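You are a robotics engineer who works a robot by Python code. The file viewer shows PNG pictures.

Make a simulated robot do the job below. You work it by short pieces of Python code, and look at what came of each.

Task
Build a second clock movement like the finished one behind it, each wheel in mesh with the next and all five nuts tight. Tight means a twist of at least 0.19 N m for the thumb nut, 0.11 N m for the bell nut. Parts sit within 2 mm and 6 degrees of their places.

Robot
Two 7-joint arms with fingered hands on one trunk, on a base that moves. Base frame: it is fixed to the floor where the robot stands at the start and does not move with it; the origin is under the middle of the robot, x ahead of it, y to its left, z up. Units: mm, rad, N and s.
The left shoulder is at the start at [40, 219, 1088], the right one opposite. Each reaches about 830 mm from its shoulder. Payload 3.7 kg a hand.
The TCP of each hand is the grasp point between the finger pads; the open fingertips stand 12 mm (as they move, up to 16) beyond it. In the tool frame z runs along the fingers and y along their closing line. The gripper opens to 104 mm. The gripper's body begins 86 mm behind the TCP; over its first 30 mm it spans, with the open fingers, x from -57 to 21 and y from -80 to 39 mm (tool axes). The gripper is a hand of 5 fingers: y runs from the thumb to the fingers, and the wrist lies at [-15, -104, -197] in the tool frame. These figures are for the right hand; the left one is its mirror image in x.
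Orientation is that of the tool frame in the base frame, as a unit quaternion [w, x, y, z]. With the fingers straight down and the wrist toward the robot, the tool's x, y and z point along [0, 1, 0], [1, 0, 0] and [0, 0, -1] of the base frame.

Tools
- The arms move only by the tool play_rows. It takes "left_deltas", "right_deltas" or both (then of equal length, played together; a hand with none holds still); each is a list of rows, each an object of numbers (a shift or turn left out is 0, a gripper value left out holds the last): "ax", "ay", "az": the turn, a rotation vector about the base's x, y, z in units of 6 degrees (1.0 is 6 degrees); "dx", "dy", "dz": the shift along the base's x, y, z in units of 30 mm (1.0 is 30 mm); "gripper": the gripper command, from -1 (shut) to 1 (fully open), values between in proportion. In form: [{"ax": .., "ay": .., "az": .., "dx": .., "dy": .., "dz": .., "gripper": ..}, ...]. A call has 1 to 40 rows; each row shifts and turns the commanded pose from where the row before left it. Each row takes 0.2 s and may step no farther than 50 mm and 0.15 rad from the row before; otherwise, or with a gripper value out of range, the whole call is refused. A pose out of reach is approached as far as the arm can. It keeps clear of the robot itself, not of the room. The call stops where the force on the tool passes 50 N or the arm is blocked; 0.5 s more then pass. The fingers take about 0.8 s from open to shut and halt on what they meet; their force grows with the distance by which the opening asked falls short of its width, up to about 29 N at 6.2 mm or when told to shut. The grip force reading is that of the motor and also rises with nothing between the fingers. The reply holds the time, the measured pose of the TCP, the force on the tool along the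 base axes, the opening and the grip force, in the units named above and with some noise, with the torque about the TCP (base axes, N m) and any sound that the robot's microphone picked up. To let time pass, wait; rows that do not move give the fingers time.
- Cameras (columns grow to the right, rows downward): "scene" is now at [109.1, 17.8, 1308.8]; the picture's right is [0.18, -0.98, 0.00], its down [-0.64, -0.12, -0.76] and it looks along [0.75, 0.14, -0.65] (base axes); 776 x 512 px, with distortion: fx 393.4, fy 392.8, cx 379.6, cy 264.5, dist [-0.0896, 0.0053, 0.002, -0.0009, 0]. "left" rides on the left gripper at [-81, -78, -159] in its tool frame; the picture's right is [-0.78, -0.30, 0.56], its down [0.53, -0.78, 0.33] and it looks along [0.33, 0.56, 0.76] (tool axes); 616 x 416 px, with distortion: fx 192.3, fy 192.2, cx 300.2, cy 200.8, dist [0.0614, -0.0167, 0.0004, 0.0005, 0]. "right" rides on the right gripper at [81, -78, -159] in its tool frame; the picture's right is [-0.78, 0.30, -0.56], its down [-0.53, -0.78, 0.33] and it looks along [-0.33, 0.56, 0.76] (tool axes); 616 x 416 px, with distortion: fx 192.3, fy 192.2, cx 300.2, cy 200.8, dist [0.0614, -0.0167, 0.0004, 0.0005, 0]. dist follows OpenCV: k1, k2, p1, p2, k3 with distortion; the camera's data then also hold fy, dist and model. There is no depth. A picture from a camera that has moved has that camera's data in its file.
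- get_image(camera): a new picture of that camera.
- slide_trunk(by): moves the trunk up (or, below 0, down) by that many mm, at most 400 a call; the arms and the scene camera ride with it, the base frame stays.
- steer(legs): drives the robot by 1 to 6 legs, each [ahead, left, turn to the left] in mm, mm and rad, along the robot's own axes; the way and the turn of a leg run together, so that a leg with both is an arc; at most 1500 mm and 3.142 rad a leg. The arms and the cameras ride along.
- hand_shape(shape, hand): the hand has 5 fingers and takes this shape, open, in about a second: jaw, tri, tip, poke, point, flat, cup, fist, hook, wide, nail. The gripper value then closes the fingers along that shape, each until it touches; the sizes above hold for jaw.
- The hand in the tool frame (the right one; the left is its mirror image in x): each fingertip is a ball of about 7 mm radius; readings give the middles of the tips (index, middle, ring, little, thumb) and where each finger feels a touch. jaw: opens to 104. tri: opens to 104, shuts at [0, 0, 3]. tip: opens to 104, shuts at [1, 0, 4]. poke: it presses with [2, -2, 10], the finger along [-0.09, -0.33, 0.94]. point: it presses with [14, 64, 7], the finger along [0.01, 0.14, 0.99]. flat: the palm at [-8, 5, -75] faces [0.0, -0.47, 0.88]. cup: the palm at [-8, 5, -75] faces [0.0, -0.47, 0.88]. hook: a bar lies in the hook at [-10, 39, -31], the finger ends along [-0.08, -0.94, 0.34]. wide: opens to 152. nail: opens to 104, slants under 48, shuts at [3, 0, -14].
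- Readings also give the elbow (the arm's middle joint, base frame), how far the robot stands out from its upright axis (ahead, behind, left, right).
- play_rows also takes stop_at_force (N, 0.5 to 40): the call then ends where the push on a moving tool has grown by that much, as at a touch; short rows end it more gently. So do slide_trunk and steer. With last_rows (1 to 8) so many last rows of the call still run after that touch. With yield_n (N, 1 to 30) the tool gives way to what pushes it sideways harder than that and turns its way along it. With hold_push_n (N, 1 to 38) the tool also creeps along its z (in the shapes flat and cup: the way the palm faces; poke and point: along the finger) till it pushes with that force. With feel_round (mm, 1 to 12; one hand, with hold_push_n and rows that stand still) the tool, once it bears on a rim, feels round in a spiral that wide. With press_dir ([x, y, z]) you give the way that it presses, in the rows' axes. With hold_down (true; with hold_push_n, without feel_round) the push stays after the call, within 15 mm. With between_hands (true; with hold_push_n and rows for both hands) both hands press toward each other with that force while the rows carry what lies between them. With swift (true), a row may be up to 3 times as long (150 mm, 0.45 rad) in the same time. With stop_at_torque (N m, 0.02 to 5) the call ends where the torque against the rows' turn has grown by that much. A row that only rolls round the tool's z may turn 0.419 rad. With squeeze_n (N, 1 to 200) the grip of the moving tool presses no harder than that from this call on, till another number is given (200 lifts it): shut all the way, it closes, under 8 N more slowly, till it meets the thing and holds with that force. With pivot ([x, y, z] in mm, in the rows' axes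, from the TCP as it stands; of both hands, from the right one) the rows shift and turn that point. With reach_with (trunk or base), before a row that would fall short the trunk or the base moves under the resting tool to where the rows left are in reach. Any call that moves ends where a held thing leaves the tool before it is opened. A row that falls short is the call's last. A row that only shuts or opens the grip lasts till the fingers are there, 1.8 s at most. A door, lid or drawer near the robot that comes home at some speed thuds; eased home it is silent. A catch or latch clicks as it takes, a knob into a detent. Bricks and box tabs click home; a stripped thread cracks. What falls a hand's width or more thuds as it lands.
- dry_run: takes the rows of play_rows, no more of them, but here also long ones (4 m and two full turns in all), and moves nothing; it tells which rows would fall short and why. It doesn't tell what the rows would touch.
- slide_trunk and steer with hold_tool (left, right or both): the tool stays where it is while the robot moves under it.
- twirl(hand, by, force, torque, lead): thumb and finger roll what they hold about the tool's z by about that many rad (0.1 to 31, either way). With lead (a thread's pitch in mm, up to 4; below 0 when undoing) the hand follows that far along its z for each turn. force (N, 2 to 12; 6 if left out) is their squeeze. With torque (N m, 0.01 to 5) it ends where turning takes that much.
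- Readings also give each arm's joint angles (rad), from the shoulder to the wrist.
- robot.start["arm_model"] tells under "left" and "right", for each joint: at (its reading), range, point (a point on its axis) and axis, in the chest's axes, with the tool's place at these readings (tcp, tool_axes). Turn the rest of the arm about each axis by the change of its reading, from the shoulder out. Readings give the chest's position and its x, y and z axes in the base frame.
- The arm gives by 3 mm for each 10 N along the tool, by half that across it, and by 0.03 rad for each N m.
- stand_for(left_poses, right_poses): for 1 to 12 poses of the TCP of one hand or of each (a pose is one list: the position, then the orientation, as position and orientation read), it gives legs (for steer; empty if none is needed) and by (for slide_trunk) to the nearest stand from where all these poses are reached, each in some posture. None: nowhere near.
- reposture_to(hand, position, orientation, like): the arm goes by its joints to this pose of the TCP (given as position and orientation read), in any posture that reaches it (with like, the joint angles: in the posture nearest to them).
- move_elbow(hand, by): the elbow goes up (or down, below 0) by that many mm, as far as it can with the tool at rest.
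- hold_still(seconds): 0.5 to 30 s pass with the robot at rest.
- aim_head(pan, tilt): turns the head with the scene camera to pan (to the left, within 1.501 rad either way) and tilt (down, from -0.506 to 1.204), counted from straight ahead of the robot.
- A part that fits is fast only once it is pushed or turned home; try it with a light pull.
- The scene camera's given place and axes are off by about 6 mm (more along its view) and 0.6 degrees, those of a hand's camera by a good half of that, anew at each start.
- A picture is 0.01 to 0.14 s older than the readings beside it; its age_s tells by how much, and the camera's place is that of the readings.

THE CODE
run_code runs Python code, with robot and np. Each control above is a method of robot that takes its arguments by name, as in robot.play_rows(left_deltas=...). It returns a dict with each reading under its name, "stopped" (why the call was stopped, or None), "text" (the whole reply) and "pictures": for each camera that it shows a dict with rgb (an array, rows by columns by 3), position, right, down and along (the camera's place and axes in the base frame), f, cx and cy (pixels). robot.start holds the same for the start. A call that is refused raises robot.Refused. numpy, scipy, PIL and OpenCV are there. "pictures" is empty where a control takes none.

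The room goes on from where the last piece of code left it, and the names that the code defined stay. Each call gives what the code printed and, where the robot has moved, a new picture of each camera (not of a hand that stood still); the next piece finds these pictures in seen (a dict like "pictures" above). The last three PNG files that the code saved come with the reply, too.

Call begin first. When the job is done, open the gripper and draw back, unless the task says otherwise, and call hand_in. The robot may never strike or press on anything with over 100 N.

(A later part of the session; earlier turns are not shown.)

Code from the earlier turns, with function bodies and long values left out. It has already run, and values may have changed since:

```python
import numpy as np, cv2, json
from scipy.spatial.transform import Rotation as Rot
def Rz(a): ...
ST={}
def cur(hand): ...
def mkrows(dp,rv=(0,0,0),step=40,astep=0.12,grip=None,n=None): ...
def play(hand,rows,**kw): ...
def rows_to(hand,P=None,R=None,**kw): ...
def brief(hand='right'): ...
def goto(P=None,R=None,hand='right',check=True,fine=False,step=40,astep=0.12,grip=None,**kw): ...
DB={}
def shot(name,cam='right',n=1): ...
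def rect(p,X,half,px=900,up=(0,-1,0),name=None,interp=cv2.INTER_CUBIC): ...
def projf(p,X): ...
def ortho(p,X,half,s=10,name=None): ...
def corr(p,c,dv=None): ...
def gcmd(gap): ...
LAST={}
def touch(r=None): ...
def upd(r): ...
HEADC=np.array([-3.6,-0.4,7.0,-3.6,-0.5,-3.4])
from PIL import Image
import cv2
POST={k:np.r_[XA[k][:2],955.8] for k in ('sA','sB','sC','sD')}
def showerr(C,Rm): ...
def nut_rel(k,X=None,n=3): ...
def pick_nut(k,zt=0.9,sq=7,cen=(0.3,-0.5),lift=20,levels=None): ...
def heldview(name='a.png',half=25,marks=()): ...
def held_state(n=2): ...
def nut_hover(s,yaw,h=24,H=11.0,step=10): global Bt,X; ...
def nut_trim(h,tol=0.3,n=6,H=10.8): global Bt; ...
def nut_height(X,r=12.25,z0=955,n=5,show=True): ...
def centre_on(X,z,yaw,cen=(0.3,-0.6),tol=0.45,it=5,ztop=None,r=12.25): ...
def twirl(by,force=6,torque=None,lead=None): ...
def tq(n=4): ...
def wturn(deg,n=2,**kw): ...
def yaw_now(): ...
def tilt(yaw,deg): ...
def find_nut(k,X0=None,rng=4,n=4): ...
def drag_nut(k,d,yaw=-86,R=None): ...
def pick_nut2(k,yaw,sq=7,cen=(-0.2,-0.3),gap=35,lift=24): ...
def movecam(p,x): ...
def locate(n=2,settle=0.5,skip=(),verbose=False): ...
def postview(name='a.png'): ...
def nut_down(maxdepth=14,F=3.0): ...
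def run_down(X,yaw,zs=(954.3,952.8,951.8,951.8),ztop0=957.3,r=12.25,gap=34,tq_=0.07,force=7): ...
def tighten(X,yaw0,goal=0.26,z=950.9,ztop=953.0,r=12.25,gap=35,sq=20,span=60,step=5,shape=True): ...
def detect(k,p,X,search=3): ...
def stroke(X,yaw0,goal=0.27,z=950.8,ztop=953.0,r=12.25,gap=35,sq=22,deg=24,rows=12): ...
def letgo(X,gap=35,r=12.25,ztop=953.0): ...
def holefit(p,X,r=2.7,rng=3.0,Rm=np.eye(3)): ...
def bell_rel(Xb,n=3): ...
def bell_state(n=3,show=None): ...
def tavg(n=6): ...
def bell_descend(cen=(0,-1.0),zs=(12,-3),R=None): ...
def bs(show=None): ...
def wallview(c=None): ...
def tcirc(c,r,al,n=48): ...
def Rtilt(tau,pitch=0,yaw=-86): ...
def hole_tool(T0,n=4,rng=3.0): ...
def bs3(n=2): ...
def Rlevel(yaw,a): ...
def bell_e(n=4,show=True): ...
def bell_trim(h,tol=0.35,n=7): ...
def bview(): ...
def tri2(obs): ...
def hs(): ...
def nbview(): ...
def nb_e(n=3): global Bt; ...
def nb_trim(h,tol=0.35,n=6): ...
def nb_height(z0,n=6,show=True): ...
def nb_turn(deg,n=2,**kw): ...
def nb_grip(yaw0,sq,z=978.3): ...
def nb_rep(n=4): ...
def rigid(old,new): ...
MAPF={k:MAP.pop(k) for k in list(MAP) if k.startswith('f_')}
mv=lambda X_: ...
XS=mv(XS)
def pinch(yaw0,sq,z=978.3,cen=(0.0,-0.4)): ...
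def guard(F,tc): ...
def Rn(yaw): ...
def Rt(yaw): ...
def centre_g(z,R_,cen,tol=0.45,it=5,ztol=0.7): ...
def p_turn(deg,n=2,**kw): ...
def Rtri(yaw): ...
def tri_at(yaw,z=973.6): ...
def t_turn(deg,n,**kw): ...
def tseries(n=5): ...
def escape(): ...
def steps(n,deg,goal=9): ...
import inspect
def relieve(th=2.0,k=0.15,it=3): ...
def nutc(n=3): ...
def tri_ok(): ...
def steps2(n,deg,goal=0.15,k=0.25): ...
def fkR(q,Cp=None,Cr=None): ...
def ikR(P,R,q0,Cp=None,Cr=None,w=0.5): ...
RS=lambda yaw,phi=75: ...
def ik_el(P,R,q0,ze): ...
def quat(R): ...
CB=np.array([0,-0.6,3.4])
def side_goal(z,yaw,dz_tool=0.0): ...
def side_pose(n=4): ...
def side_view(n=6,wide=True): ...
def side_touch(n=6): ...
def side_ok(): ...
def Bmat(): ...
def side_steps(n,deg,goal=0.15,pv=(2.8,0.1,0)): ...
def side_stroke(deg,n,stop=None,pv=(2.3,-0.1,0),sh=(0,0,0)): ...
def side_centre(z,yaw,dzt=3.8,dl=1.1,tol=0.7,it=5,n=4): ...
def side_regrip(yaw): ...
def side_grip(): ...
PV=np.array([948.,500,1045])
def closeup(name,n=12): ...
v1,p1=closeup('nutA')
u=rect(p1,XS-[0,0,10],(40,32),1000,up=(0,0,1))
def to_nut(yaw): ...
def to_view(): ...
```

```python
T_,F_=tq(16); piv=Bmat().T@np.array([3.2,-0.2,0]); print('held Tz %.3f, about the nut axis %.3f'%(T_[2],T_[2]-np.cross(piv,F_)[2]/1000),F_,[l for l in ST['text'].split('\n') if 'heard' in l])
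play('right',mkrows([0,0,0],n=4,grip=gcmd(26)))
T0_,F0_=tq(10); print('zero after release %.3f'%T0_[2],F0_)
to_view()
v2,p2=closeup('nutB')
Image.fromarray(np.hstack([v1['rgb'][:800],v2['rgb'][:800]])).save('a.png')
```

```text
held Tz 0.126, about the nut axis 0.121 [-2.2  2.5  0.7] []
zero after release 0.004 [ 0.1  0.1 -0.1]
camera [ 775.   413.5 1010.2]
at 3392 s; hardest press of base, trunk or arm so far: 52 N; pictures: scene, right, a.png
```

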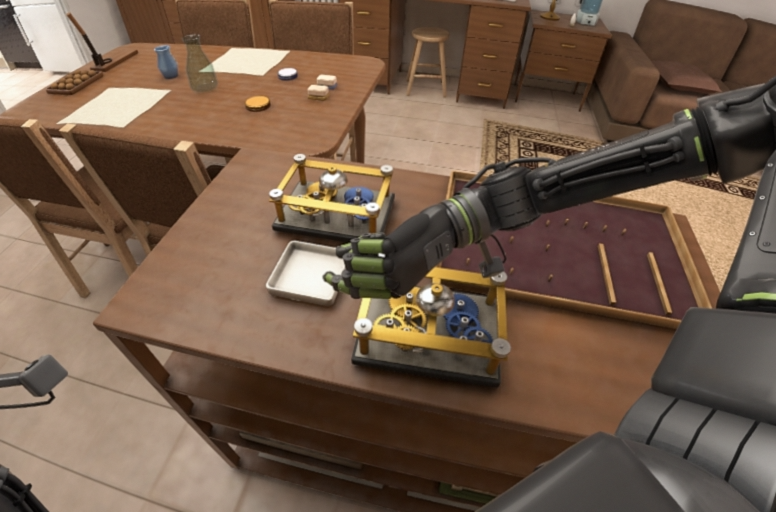

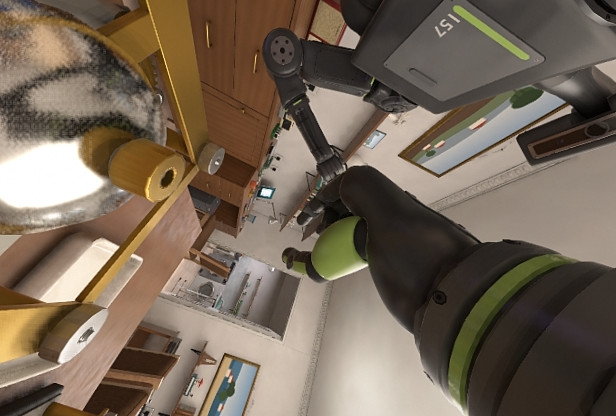

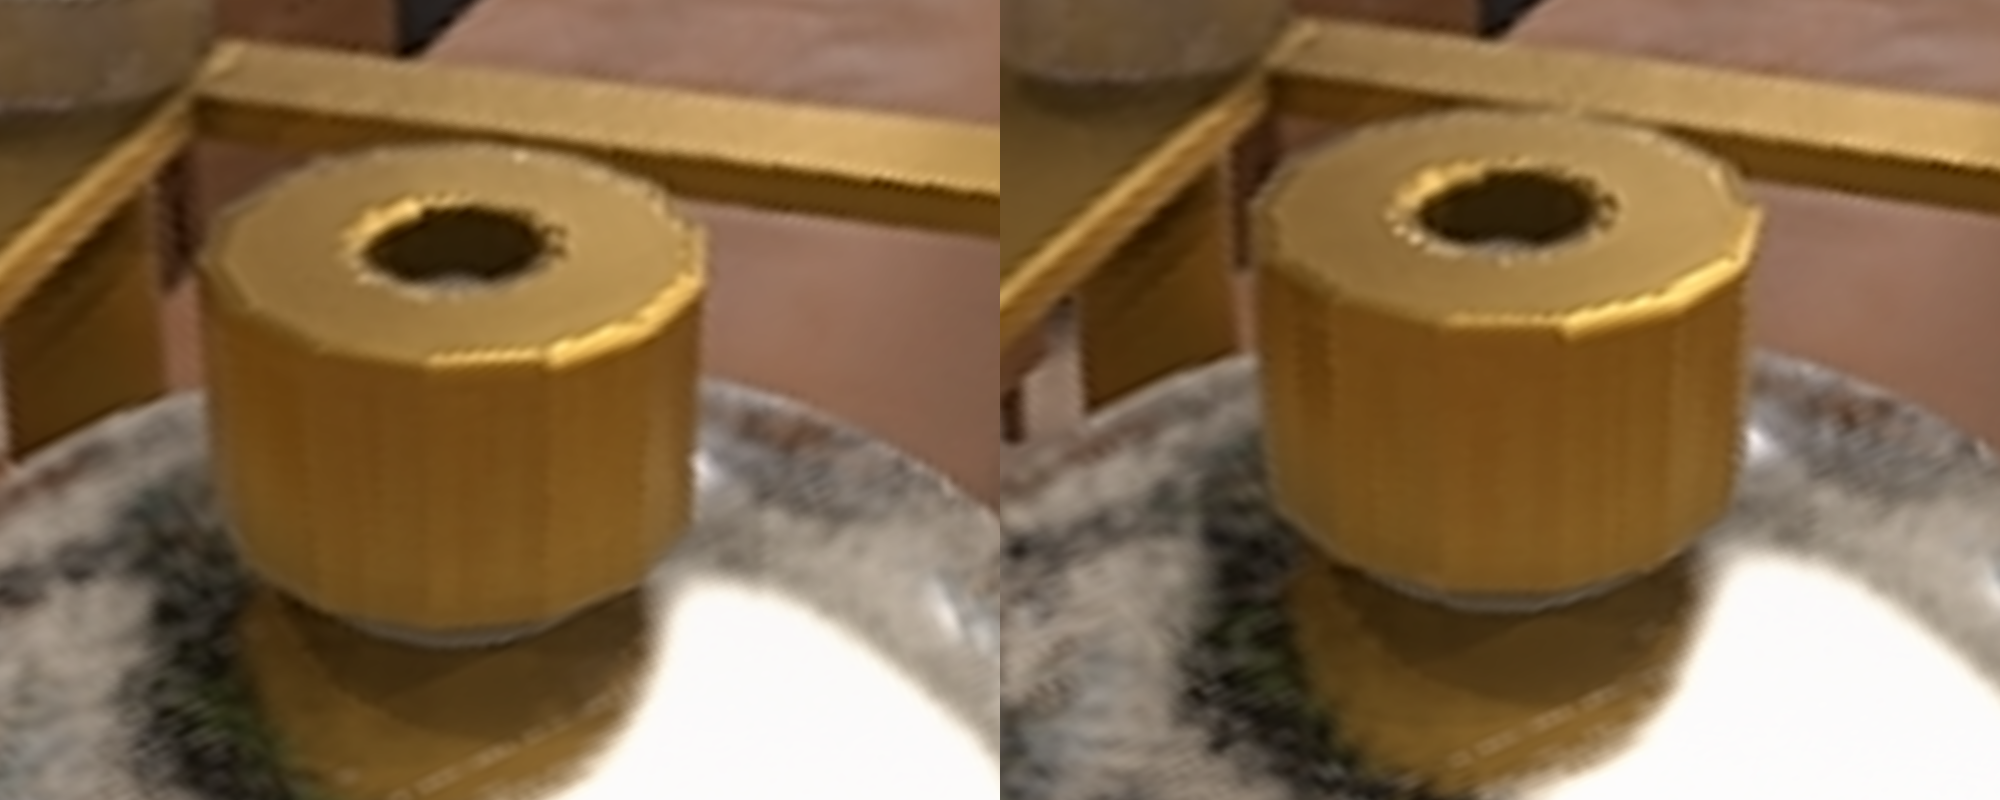

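```python
print(ST['right_elbow'],ST['right_joint angles'])
print(to_nut(88),ST['right_elbow'],ST['right_joint angles'])
if side_grip():
    side_touch(3)
    Ts,ok=side_steps(11,2,goal=0.165,pv=(3.0,-0.4,0)); side_touch(4)
    T_,F_=tq(12); piv=Bmat().T@np.array([3.2,-0.2,0]); print('held Tz %.3f, about the nut axis %.3f'%(T_[2],T_[2]-np.cross(piv,F_)[2]/1000),F_,ST['right_elbow'],ST['right_joint angles'])
```

```text
[514.7, 423.8, 1280.3] [-0.773, 2.053, 0.281, 2.063, 0.447, 0.806, -0.548]
   centre [0.38, 0.48, -5.92] [-0.3, -0.1, 0.2]
   centre [-1.47, 0.06, -1.16] [-0.3, -0.2, 0.2]
   centre [-0.21, -0.2, 0.28] [-0.3, -0.2, 0.2]
   centre [-0.21, -0.2, -12.72] [-0.3, -0.2, 0.2]
   centre [-1.16, 0.16, -0.48] [-0.4, -0.2, 0.2]
   centre [-0.83, 0.51, -0.62] [-0.3, -0.1, 0.1]
   centre [2.03, 0.25, -0.4] [-0.3, -0.1, 0.2]
   centre [2.4, -0.35, 0.05] [-0.3, -0.2, 0.2]
False [437.8, 458.2, 1228.6] [-0.431, 1.754, -0.265, 1.873, 0.14, 1.07, -0.557]
  gap 10.4 gf 29.2 F(ahead,left,up) [1.9, -1.4, 0.4] Tz -0.033 [-0.02, -0.04, -0.04]
     idx c [2.4, 12.4, -1.7] touch [2.3, 7.9, -2.1] d [-0.1, -4.5, -0.3] n 3
     thb c [2.9, -12.2, -1.3] touch [1.7, -8.0, -0.6] d [-1.1, 4.2, 0.7] n 3
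  yaw 86.2 T -0.04 (-0.035) F [0.8, -1.9, 0.0] gap 10.3 gf 29.0 [[2.4, 12.4, -1.7], [2.9, -12.2, -1.3]] [[2.8, 8.1, -2.2], [2.6, -8.2, -0.9]] 
  yaw 84.0 T -0.01 (-0.005) F [-0.1, -1.5, -0.3] gap 10.3 gf 28.8 [[2.4, 12.4, -1.7], [2.9, -12.2, -1.3]] [[2.6, 8.4, -2.6], [3.5, -8.3, -0.4]] 
  yaw 82.0 T 0.02 (0.027) F [1.3, -2.6, 0.4] gap 10.0 gf 29.2 [[2.7, 10.8, -1.6], [2.7, -12.3, -1.5]] [[1.9, 8.2, -1.5], [2.6, -8.6, -1.5]] 
  yaw 79.8 T 0.05 (0.058) F [2.0, -3.0, 0.6] gap 9.8 gf 28.7 [[2.7, 10.8, -1.5], [2.7, -13.5, -2.0]] [[2.5, 8.2, -1.5], [2.1, -8.5, -2.0]] 
  yaw 77.8 T 0.06 (0.060) F [1.2, -0.3, -0.3] gap 9.9 gf 29.0 [[2.7, 10.8, -1.6], [2.7, -13.5, -2.0]] [[2.2, 8.2, -1.7], [3.0, -8.4, -1.9]] 
  yaw 76.2 T 0.10 (0.101) F [0.4, -0.2, -0.5] gap 9.9 gf 29.0 [[2.7, 10.8, -1.6], [2.7, -13.5, -2.0]] [[3.3, 7.9, -1.3], [2.7, -8.7, -2.3]] 
  yaw 74.0 T 0.09 (0.089) F [0.4, 0.2, -0.3] gap 10.1 gf 29.0 [[2.7, 10.8, -1.6], [2.7, -13.5, -1.9]] [[2.2, 8.4, -2.1], [1.6, -7.8, -1.6]] 
  yaw 72.2 T 0.18 (0.176) F [-0.5, 1.5, -0.2] gap 10.1 gf 29.6 [[2.7, 10.8, -1.7], [2.7, -13.5, -1.9]] [[3.0, 7.0, -1.8], [1.8, -7.8, -1.3]] 
  yaw 69.9 T 0.12 (0.118) F [0.1, 0.8, 0.5] gap 10.2 gf 28.6 [[2.7, 10.8, -1.6], [2.7, -13.5, -1.9]] [[2.0, 6.8, -2.6], [1.2, -8.2, -1.2]] 
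  yaw 67.9 T 0.09 (0.090) F [3.2, -0.4, 1.6] gap 10.2 gf 29.2 [[2.7, 10.8, -1.7], [2.7, -13.5, -1.9]] [[2.1, 7.0, -2.1], [1.8, -8.6, -1.9]] 
  yaw 66.0 T 0.06 (0.058) F [3.3, 0.3, 1.1] gap 10.2 gf 28.9 [[2.7, 10.8, -1.6], [2.7, -13.5, -1.9]] [[1.6, 7.1, -2.0], [1.7, -8.2, -0.7]] 
  gap 10.2 gf 29.0 F(ahead,left,up) [4.0, 0.4, 0.9] Tz 0.092 [0.06, 0.1, 0.11, 0.1]
     idx c [2.7, 10.8, -1.6] touch [1.8, 6.7, -1.3] d [-0.9, -4.1, 0.3] n 4
     thb c [2.7, -13.5, -1.9] touch [1.7, -7.9, -1.3] d [-1.0, 5.7, 0.6] n 4
held Tz 0.088, about the nut axis 0.087 [ 3.7 -1.3  0.6] [425.2, 473.3, 1262.6] [-0.079, 1.85, -0.784, 2.157, 0.672, 0.752, -1.021]
at 3427 s; hardest press of base, trunk or arm so far: 52 N; pictures: scene, right
```

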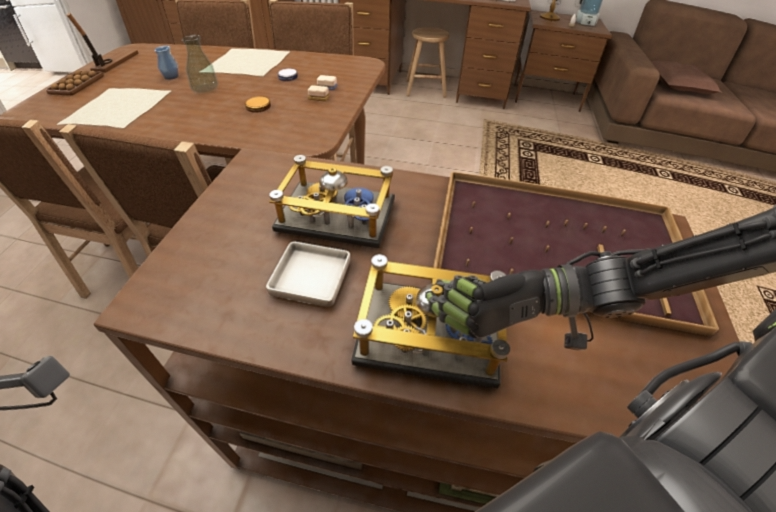

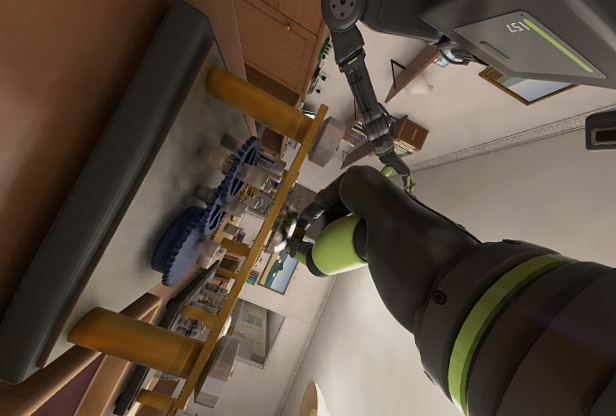

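```python
to_view()
v3,p3=closeup('nutC')
def topview(p,px=30,half=11,cen=None):
    # nut top seen straight from above (plane z=979.3)
    g=(np.arange(2*half*px)-half*px)/px; X,Y=np.meshgrid(g,-g)
    c=XS[:2] if cen is None else cen
    W=np.c_[c[0]+X.ravel(),c[1]+Y.ravel(),np.full(X.size,979.3)]
    m=projf(p,W).reshape(len(g),len(g),2).astype(np.float32)
    return cv2.remap(p['rgb'],m[...,0],m[...,1],cv2.INTER_CUBIC)
Image.fromarray(np.hstack([v2['rgb'][:800],v3['rgb'][:800]])).save('a.png')
for p_ in (p1,p2,p3):
    d=XS[:2]-p_['position'][:2]; print('view azimuth %.1f'%np.degrees(np.arctan2(d[1],d[0])))
```

```text
camera [ 772.2  412.5 1009.1]
view azimuth 24.0
view azimuth 26.2
view azimuth 25.9
at 3442 s; hardest press of base, trunk or arm so far: 52 N; pictures: scene, right, a.png
```

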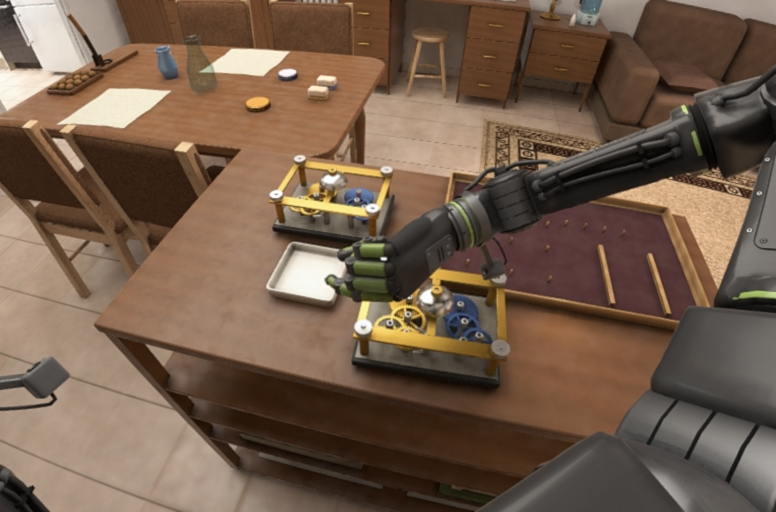

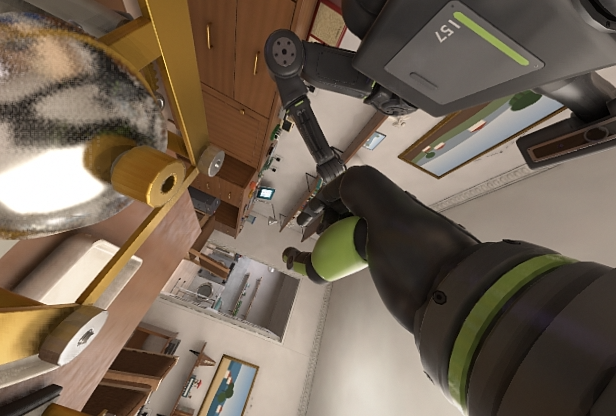

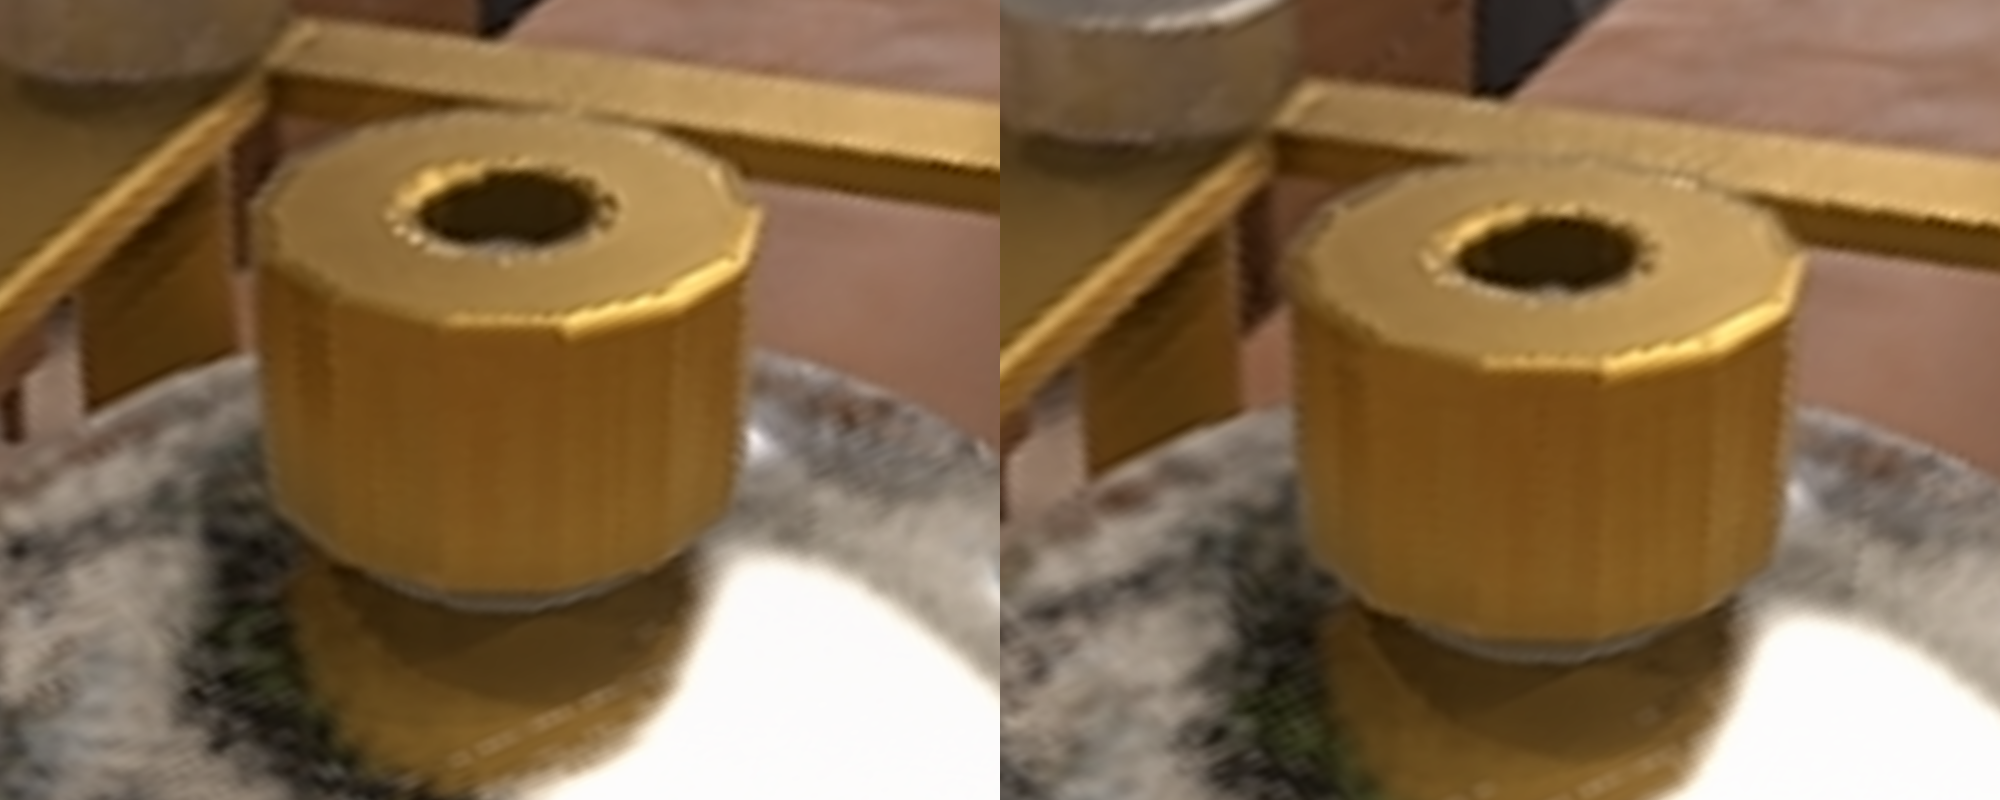

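```python
assert goto([930,490,1100],RS(92),step=15,astep=0.04,stop_at_force=4)
print(brief(),ST['right_elbow'])
assert goto([880,470,1180],RS(92),step=20,astep=0.04,stop_at_force=4)
print(brief(),ST['right_elbow'],ST['right_joint angles'])
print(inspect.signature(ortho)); print(MAPF); print(POST if 'POST' in globals() else None)
try:
    locate(n=6,verbose=True); p=LAST['p']; print(list(LAST['ob']))
except Exception as e:
    print('ERR',e); p=side_pose(6)[2]
v=rect(p,np.array([822,440,925.]),(150,110),1400,up=(0,0,1)); Image.fromarray(v['rgb']).save('a.png')
s=corr(shot('fin','scene',10),np.zeros(6),HEADC)
a=rect(s,np.array([822,440,925.]),(140,120),900,up=(0,0,1)); b=rect(s,np.array([1079,215,925.]),(140,120),900,up=(0,0,1))
Image.fromarray(np.hstack([a['rgb'],b['rgb']])).save('b.png')
```

```text
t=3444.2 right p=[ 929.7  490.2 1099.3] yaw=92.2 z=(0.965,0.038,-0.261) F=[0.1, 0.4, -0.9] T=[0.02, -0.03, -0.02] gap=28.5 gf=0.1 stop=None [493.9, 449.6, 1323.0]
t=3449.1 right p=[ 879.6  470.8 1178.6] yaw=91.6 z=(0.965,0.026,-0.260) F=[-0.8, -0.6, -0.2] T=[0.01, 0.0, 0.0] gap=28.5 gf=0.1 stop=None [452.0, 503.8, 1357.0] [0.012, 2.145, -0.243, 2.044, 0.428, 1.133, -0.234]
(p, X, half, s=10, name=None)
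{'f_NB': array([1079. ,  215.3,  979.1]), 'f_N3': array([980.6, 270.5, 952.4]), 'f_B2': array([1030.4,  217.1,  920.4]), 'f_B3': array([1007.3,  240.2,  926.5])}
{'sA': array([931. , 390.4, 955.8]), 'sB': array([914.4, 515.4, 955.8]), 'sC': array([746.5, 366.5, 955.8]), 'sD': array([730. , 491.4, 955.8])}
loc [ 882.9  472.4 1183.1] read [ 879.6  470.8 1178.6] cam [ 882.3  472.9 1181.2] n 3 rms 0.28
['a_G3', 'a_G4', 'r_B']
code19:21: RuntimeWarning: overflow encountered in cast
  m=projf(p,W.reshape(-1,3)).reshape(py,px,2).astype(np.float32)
at 3450 s; hardest press of base, trunk or arm so far: 52 N; pictures: scene, right, a.png, b.png
```

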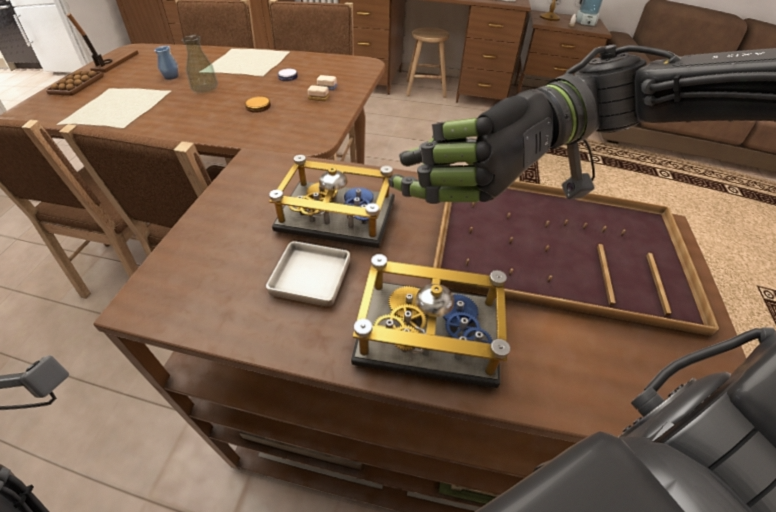

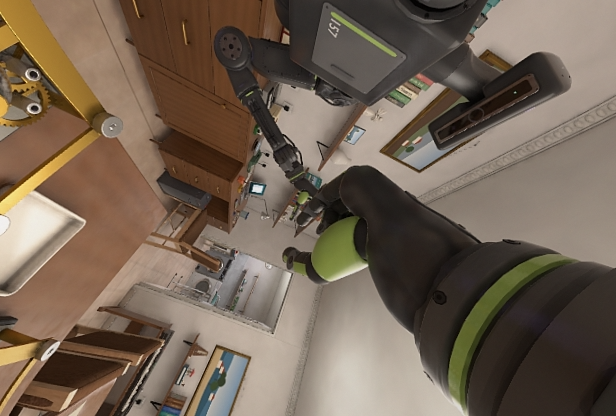

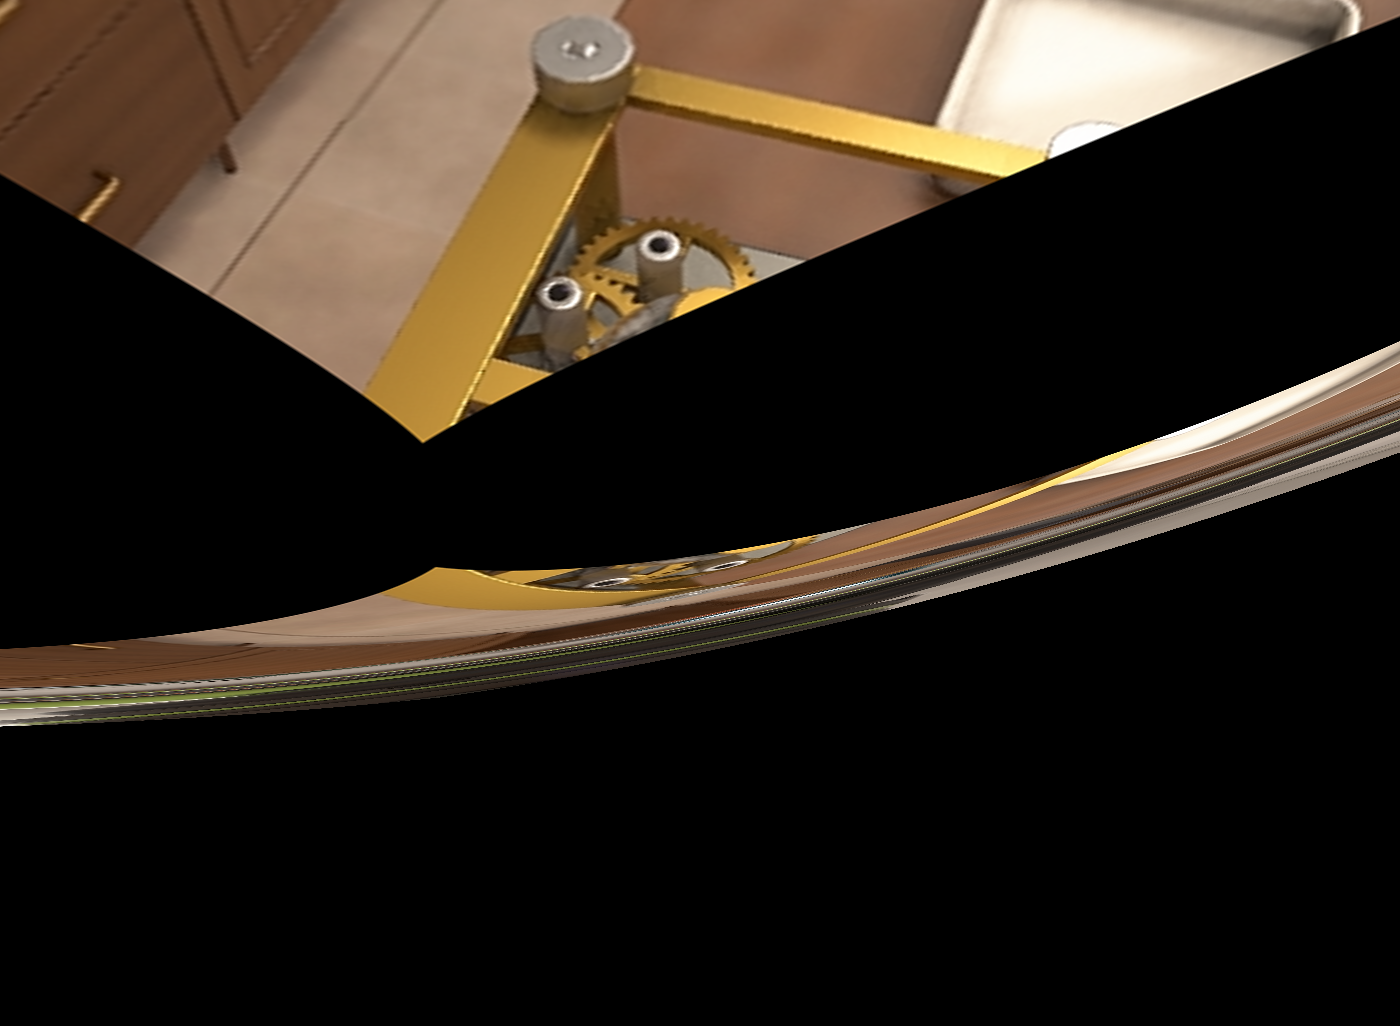

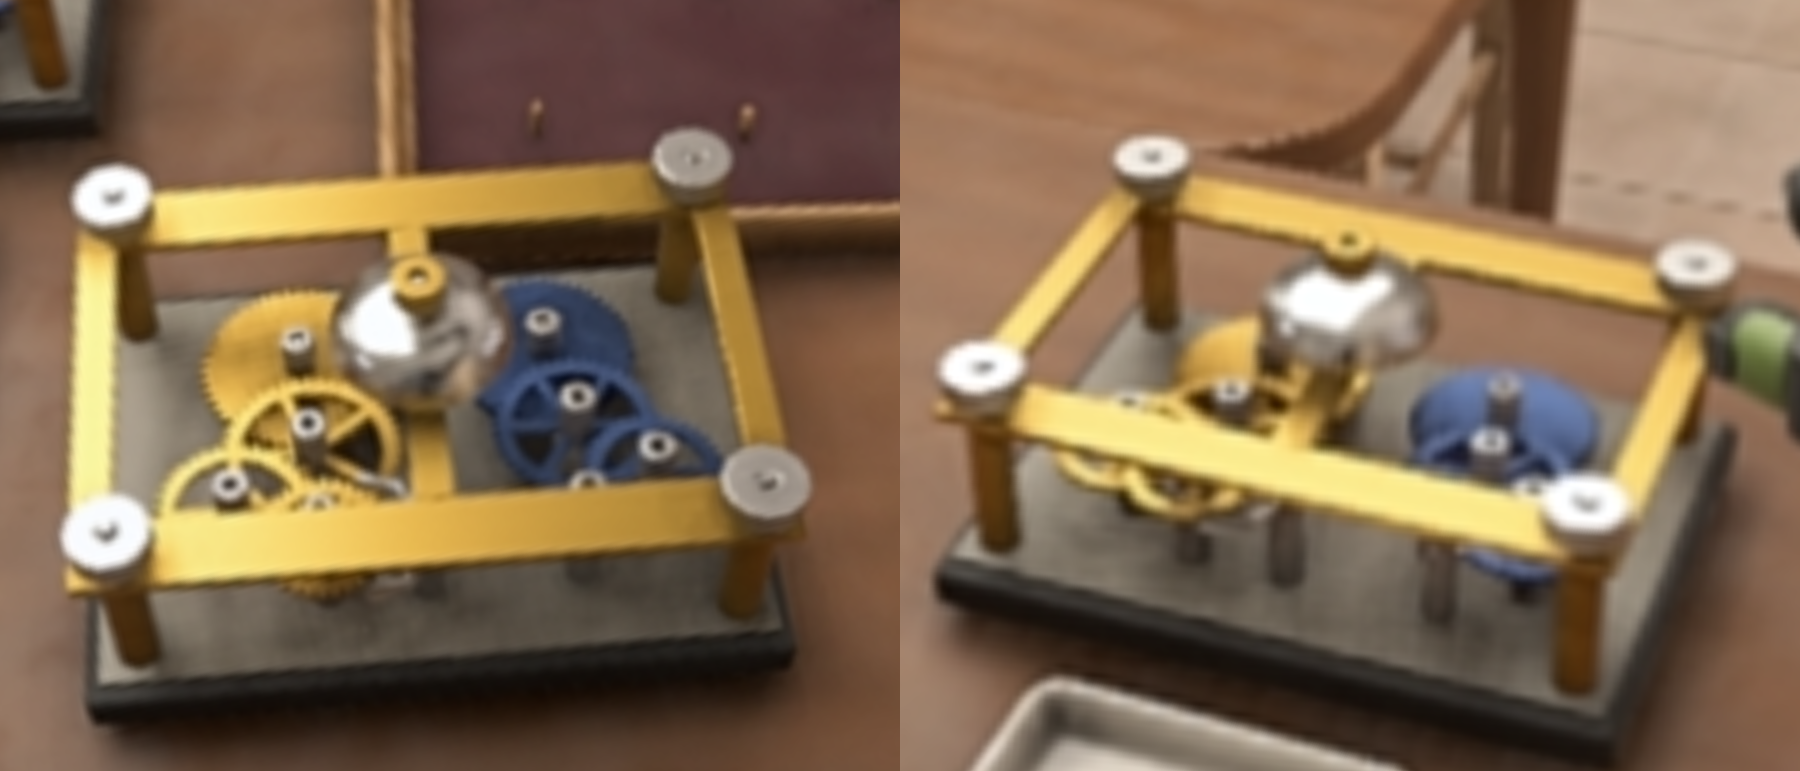

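```python
def hop(P,R,n=4,zmin=1040):
    P0,R0=cur('right'); rv=Rot.from_matrix(R@R0.T).as_rotvec()
    for i in range(1,n+1):
        assert goto(P0+(np.array(P)-P0)*i/n,Rot.from_rotvec(rv*i/n).as_matrix()@R0,step=25,astep=0.05,stop_at_force=5)
        assert ST['right_elbow'][2]>zmin, ST['right_elbow']
    print(brief(),ST['right_elbow'])
dth=-2.8; Rd=Rz(np.radians(dth)); XM=MAPF['f_NB']; XN=np.r_[XS[:2],979.1]
Pn=np.array([850.,452,1062]); Pm=XM+Rd@(Pn+[3.5,2,0]-XN)-[3.5,2,0]
print(Pm, robot.dry_run(right_deltas=rows_to('right',Pm+[0,0,80],RS(92+dth)))['text'][:200])
hop(Pn,RS(92),3)
upd(robot.hold_still(seconds=1)); pn=side_pose(10)[2]
hop(Pn+[0,0,80],RS(92),1); hop(Pm+[0,0,80],RS(92+dth),5); hop(Pm,RS(92+dth),2)
upd(robot.hold_still(seconds=1)); pm=side_pose(10)[2]
hop(Pm+[0,0,90],RS(92+dth),1)
a=rect(pn,XN-[0,0,52],(150,85),1500,up=(0,0,1)); b=rect(pm,XM-[0,0,52],(150,85),1500,up=(0,0,1))
Image.fromarray(a['rgb']).save('a.png'); Image.fromarray(b['rgb']).save('b.png')
```

```text
[1098.6  225.2 1062. ] right hand would fall short: row 8, 9 (row 8: joint 1, 2 at its end (1 is at the shoulder); short by 38.0 mm and 0.0 rad; no clear posture reaches the last pose from here; it does with the base 100.0 
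t=3455.8 right p=[ 850.6  451.3 1063.5] yaw=92.0 z=(0.966,0.035,-0.258) F=[-0.2, -0.7, 0.2] T=[-0.03, -0.02, 0.03] gap=28.5 gf=0.1 stop=None [452.1, 466.5, 1295.3]
t=3460.4 right p=[ 849.5  451.5 1141.2] yaw=91.9 z=(0.966,0.031,-0.258) F=[-1.0, -0.6, -0.2] T=[-0.05, -0.01, 0.02] gap=28.5 gf=0.1 stop=None [445.1, 498.7, 1346.9]
DRY: right hand would fall short: row 3 (row 3: joint 1, 2 at its end (1 is at the shoulder); short by 8.0 mm and 0.0 rad; another posture of the arm reaches the last pose; with reach_with the robot looks for a place from which the rows are in reach)
Traceback (most recent call last):
  File "code356", line 12, in <module>
    hop(Pn+[0,0,80],RS(92),1); hop(Pm+[0,0,80],RS(92+dth),5); hop(Pm,RS(92+dth),2)
                               ~~~^^^^^^^^^^^^^^^^^^^^^^^^^^
  File "code356", line 4, in hop
    assert goto(P0+(np.array(P)-P0)*i/n,Rot.from_rotvec(rv*i/n).as_matrix()@R0,step=25,astep=0.05,stop_at_force=5)
           ~~~~^^^^^^^^^^^^^^^^^^^^^^^^^^^^^^^^^^^^^^^^^^^^^^^^^^^^^^^^^^^^^^^^^^^^^^^^^^^^^^^^^^^^^^^^^^^^^^^^^^^
AssertionError
at 3470 s; hardest press of base, trunk or arm so far: 52 N; pictures: scene, right
```

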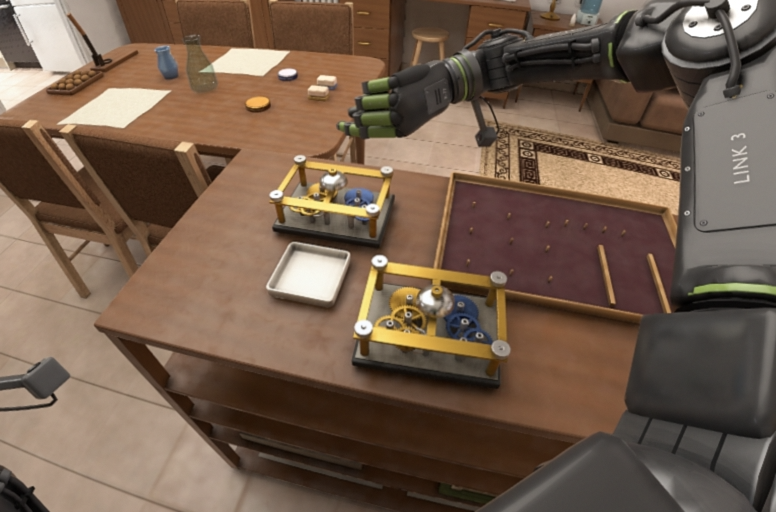

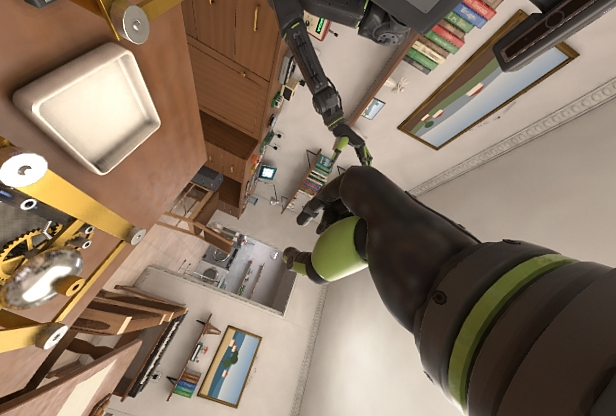

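```python
print(brief(),ST['right_elbow'],ST['right_joint angles'])
Pm=np.r_[cur('right')[0][:2],1062]; Rm=RS(yaw_now())
t=robot.dry_run(right_deltas=rows_to('right',Pm,Rm,step=15))['text']; print(t[:200])
if t.startswith('every'):
    hop(Pm,Rm,3)
upd(robot.hold_still(seconds=1)); Pq,Rq,pm=side_pose(10); ym=yaw_now()
hop(np.r_[cur('right')[0][:2],1150],Rm,1)
Pn=XN+Rd.T@(Pq-XM)-[3.5,2,2]; print(Pn)
hop(np.r_[Pn[:2],1150],RS(ym-dth),5); hop(Pn,RS(ym-dth),2)
upd(robot.hold_still(seconds=1)); pn=side_pose(10)[2]
hop(Pn+[0,0,100],RS(ym-dth),1)
a=rect(pn,XN-[0,0,52],(130,85),1400,up=(0,0,1)); b=rect(pm,XM-[0,0,52],(130,85),1400,up=(0,0,1))
Image.fromarray(a['rgb']).save('a.png'); Image.fromarray(b['rgb']).save('b.png')
```

```text
t=3470.1 right p=[ 999.6  314.8 1142.5] yaw=90.1 z=(0.967,0.003,-0.255) F=[-1.6, -0.2, 0.3] T=[-0.02, 0.03, 0.01] gap=28.5 gf=0.0 stop=None [613.6, 413.3, 1314.6] [-0.925, 2.36, 0.377, 1.223, 0.588, 1.375, -0.244]
every row is in reach
right fingertips at the last pose, as now bent (base frame): [[1001.0, 335.0, 1061.0], [953.0, 312.0, 1084.0], [951.0, 309.0, 1101.0], [947.0, 308.0, 1114.0], [1000.0, 294.0, 106
t=3475.3 right p=[1000.3  317.8 1063.1] yaw=90.1 z=(0.965,0.001,-0.263) F=[0.2, 0.1, 0.3] T=[-0.05, 0.0, 0.01] gap=28.5 gf=0.0 stop=None [629.0, 403.0, 1279.8]
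t=3480.3 right p=[1000.   316.3 1150.3] yaw=90.2 z=(0.967,0.002,-0.254) F=[-0.7, -0.8, 1.0] T=[0.0, -0.01, 0.02] gap=28.5 gf=0.1 stop=None [615.6, 418.0, 1319.2]
[ 747.7  538.1 1064.8]
t=3497.2 right p=[ 746.6  535.7 1151.8] yaw=92.8 z=(0.966,0.047,-0.254) F=[-0.1, 0.4, 0.4] T=[-0.01, 0.04, -0.01] gap=28.5 gf=0.0 stop=None [398.5, 609.3, 1386.8]
t=3501.5 right p=[ 747.   540.4 1064.9] yaw=93.3 z=(0.963,0.055,-0.262) F=[-0.4, -0.8, -0.2] T=[0.01, 0.01, 0.04] gap=28.5 gf=0.0 stop=None [397.4, 551.2, 1344.9]
t=3507.1 right p=[ 747.4  536.8 1166.6] yaw=92.8 z=(0.964,0.047,-0.262) F=[0.4, -0.3, -0.1] T=[0.0, 0.01, -0.01] gap=28.5 gf=0.1 stop=None [400.4, 621.3, 1389.7]
at 3507 s; hardest press of base, trunk or arm so far: 52 N; pictures: scene, right, a.png, b.png
```

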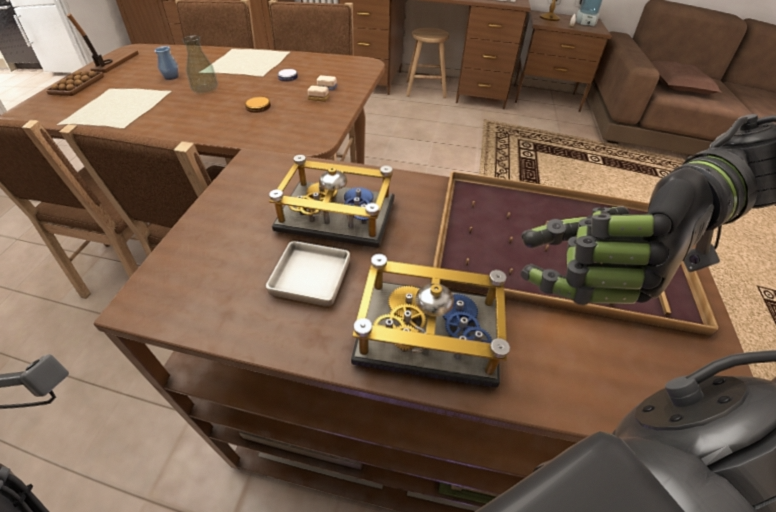

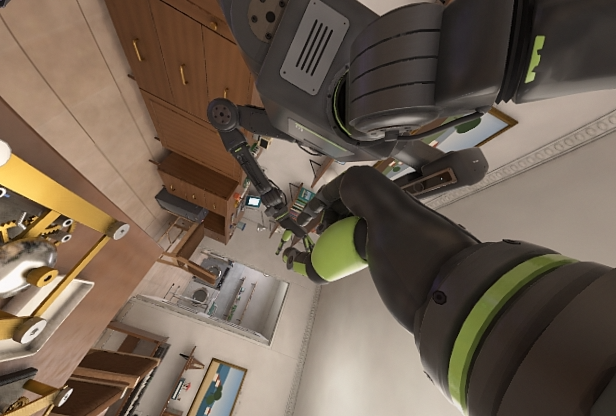

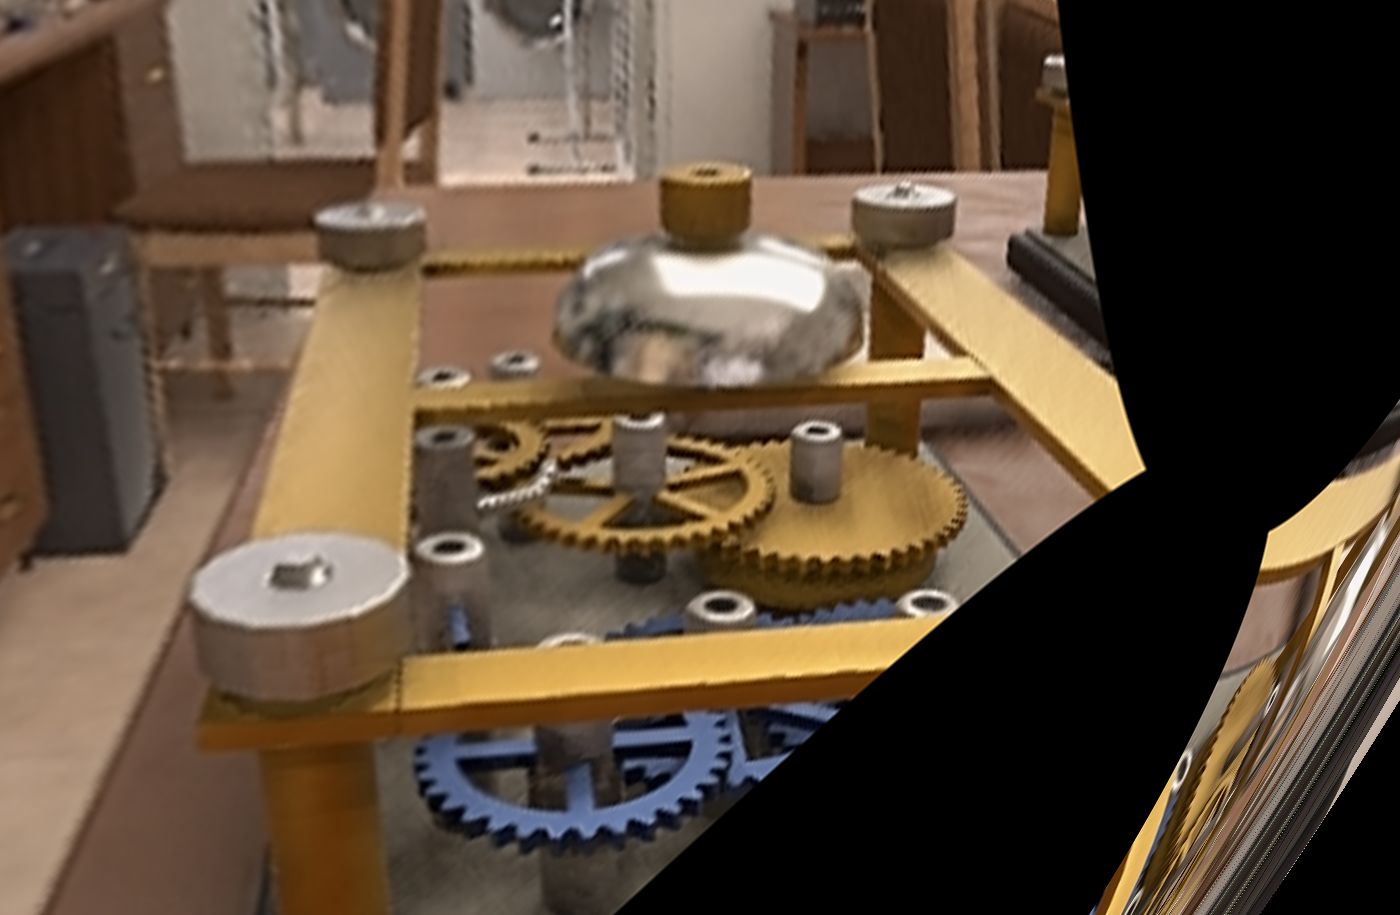

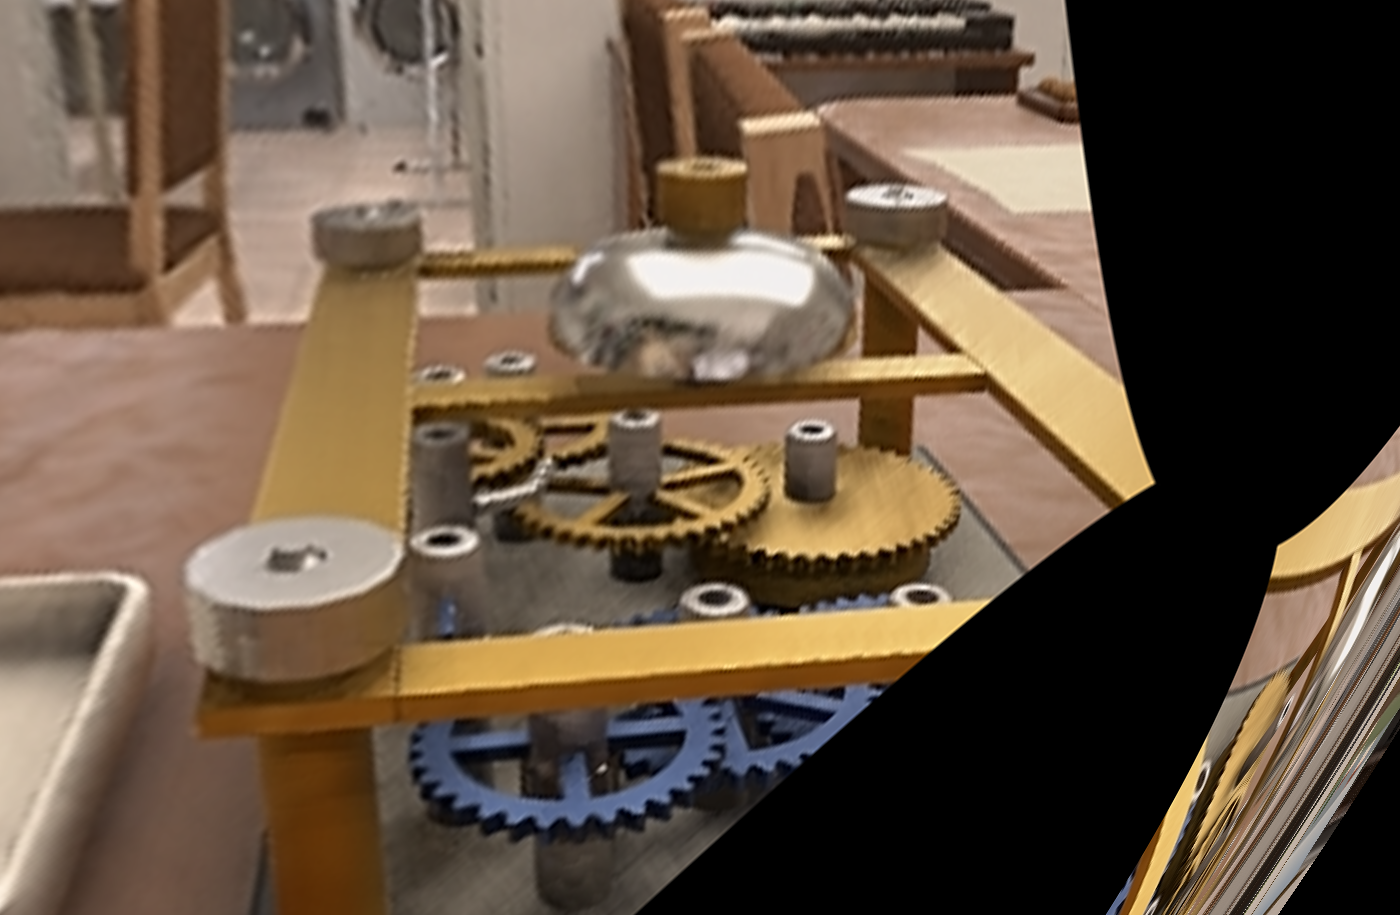

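```python
hop([735,520,1200],RS(93),1)
play('right',mkrows([0,0,0],n=5,grip=1.0),squeeze_n=200)
upd(robot.hold_still(seconds=2.0))
print(brief(),touch(),[l for l in ST['text'].split('\n') if 'heard' in l or 'hardest' in l])
```

```text
t=3509.2 right p=[ 735.2  519.5 1197.1] yaw=92.9 z=(0.966,0.047,-0.253) F=[0.1, -1.0, 0.9] T=[0.0, -0.03, 0.01] gap=28.5 gf=0.0 stop=None [379.4, 629.1, 1365.3]
t=3517.3 right p=[ 735.3  519.8 1197. ] yaw=92.9 z=(0.966,0.048,-0.253) F=[-0.2, 0.2, 0.0] T=[0.0, -0.03, 0.0] gap=93.6 gf=0.1 stop=None None ['hardest press of base, trunk or arm so far: 52 N', 'stops so far: 6, the hardest at 52 N']
at 3517 s; hardest press of base, trunk or arm so far: 52 N; pictures: scene, right
```

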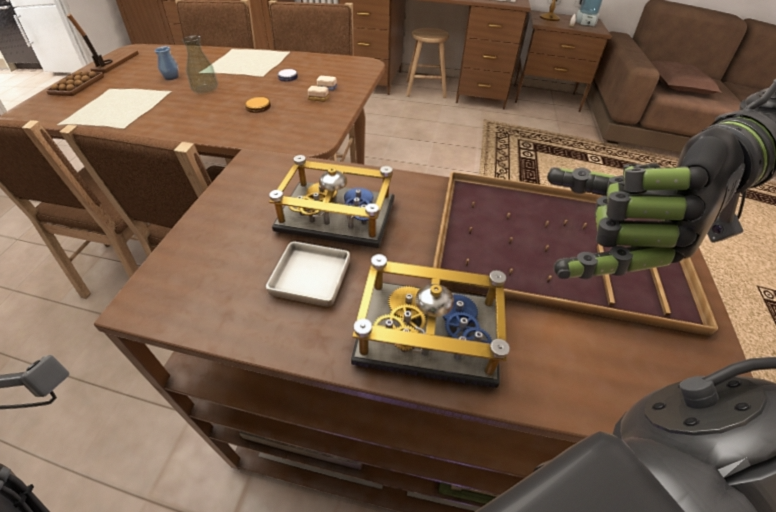

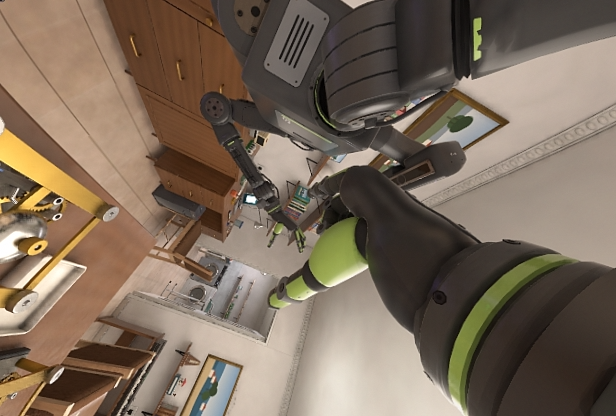

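Request:
hand_in()

```text
Handed in.
```

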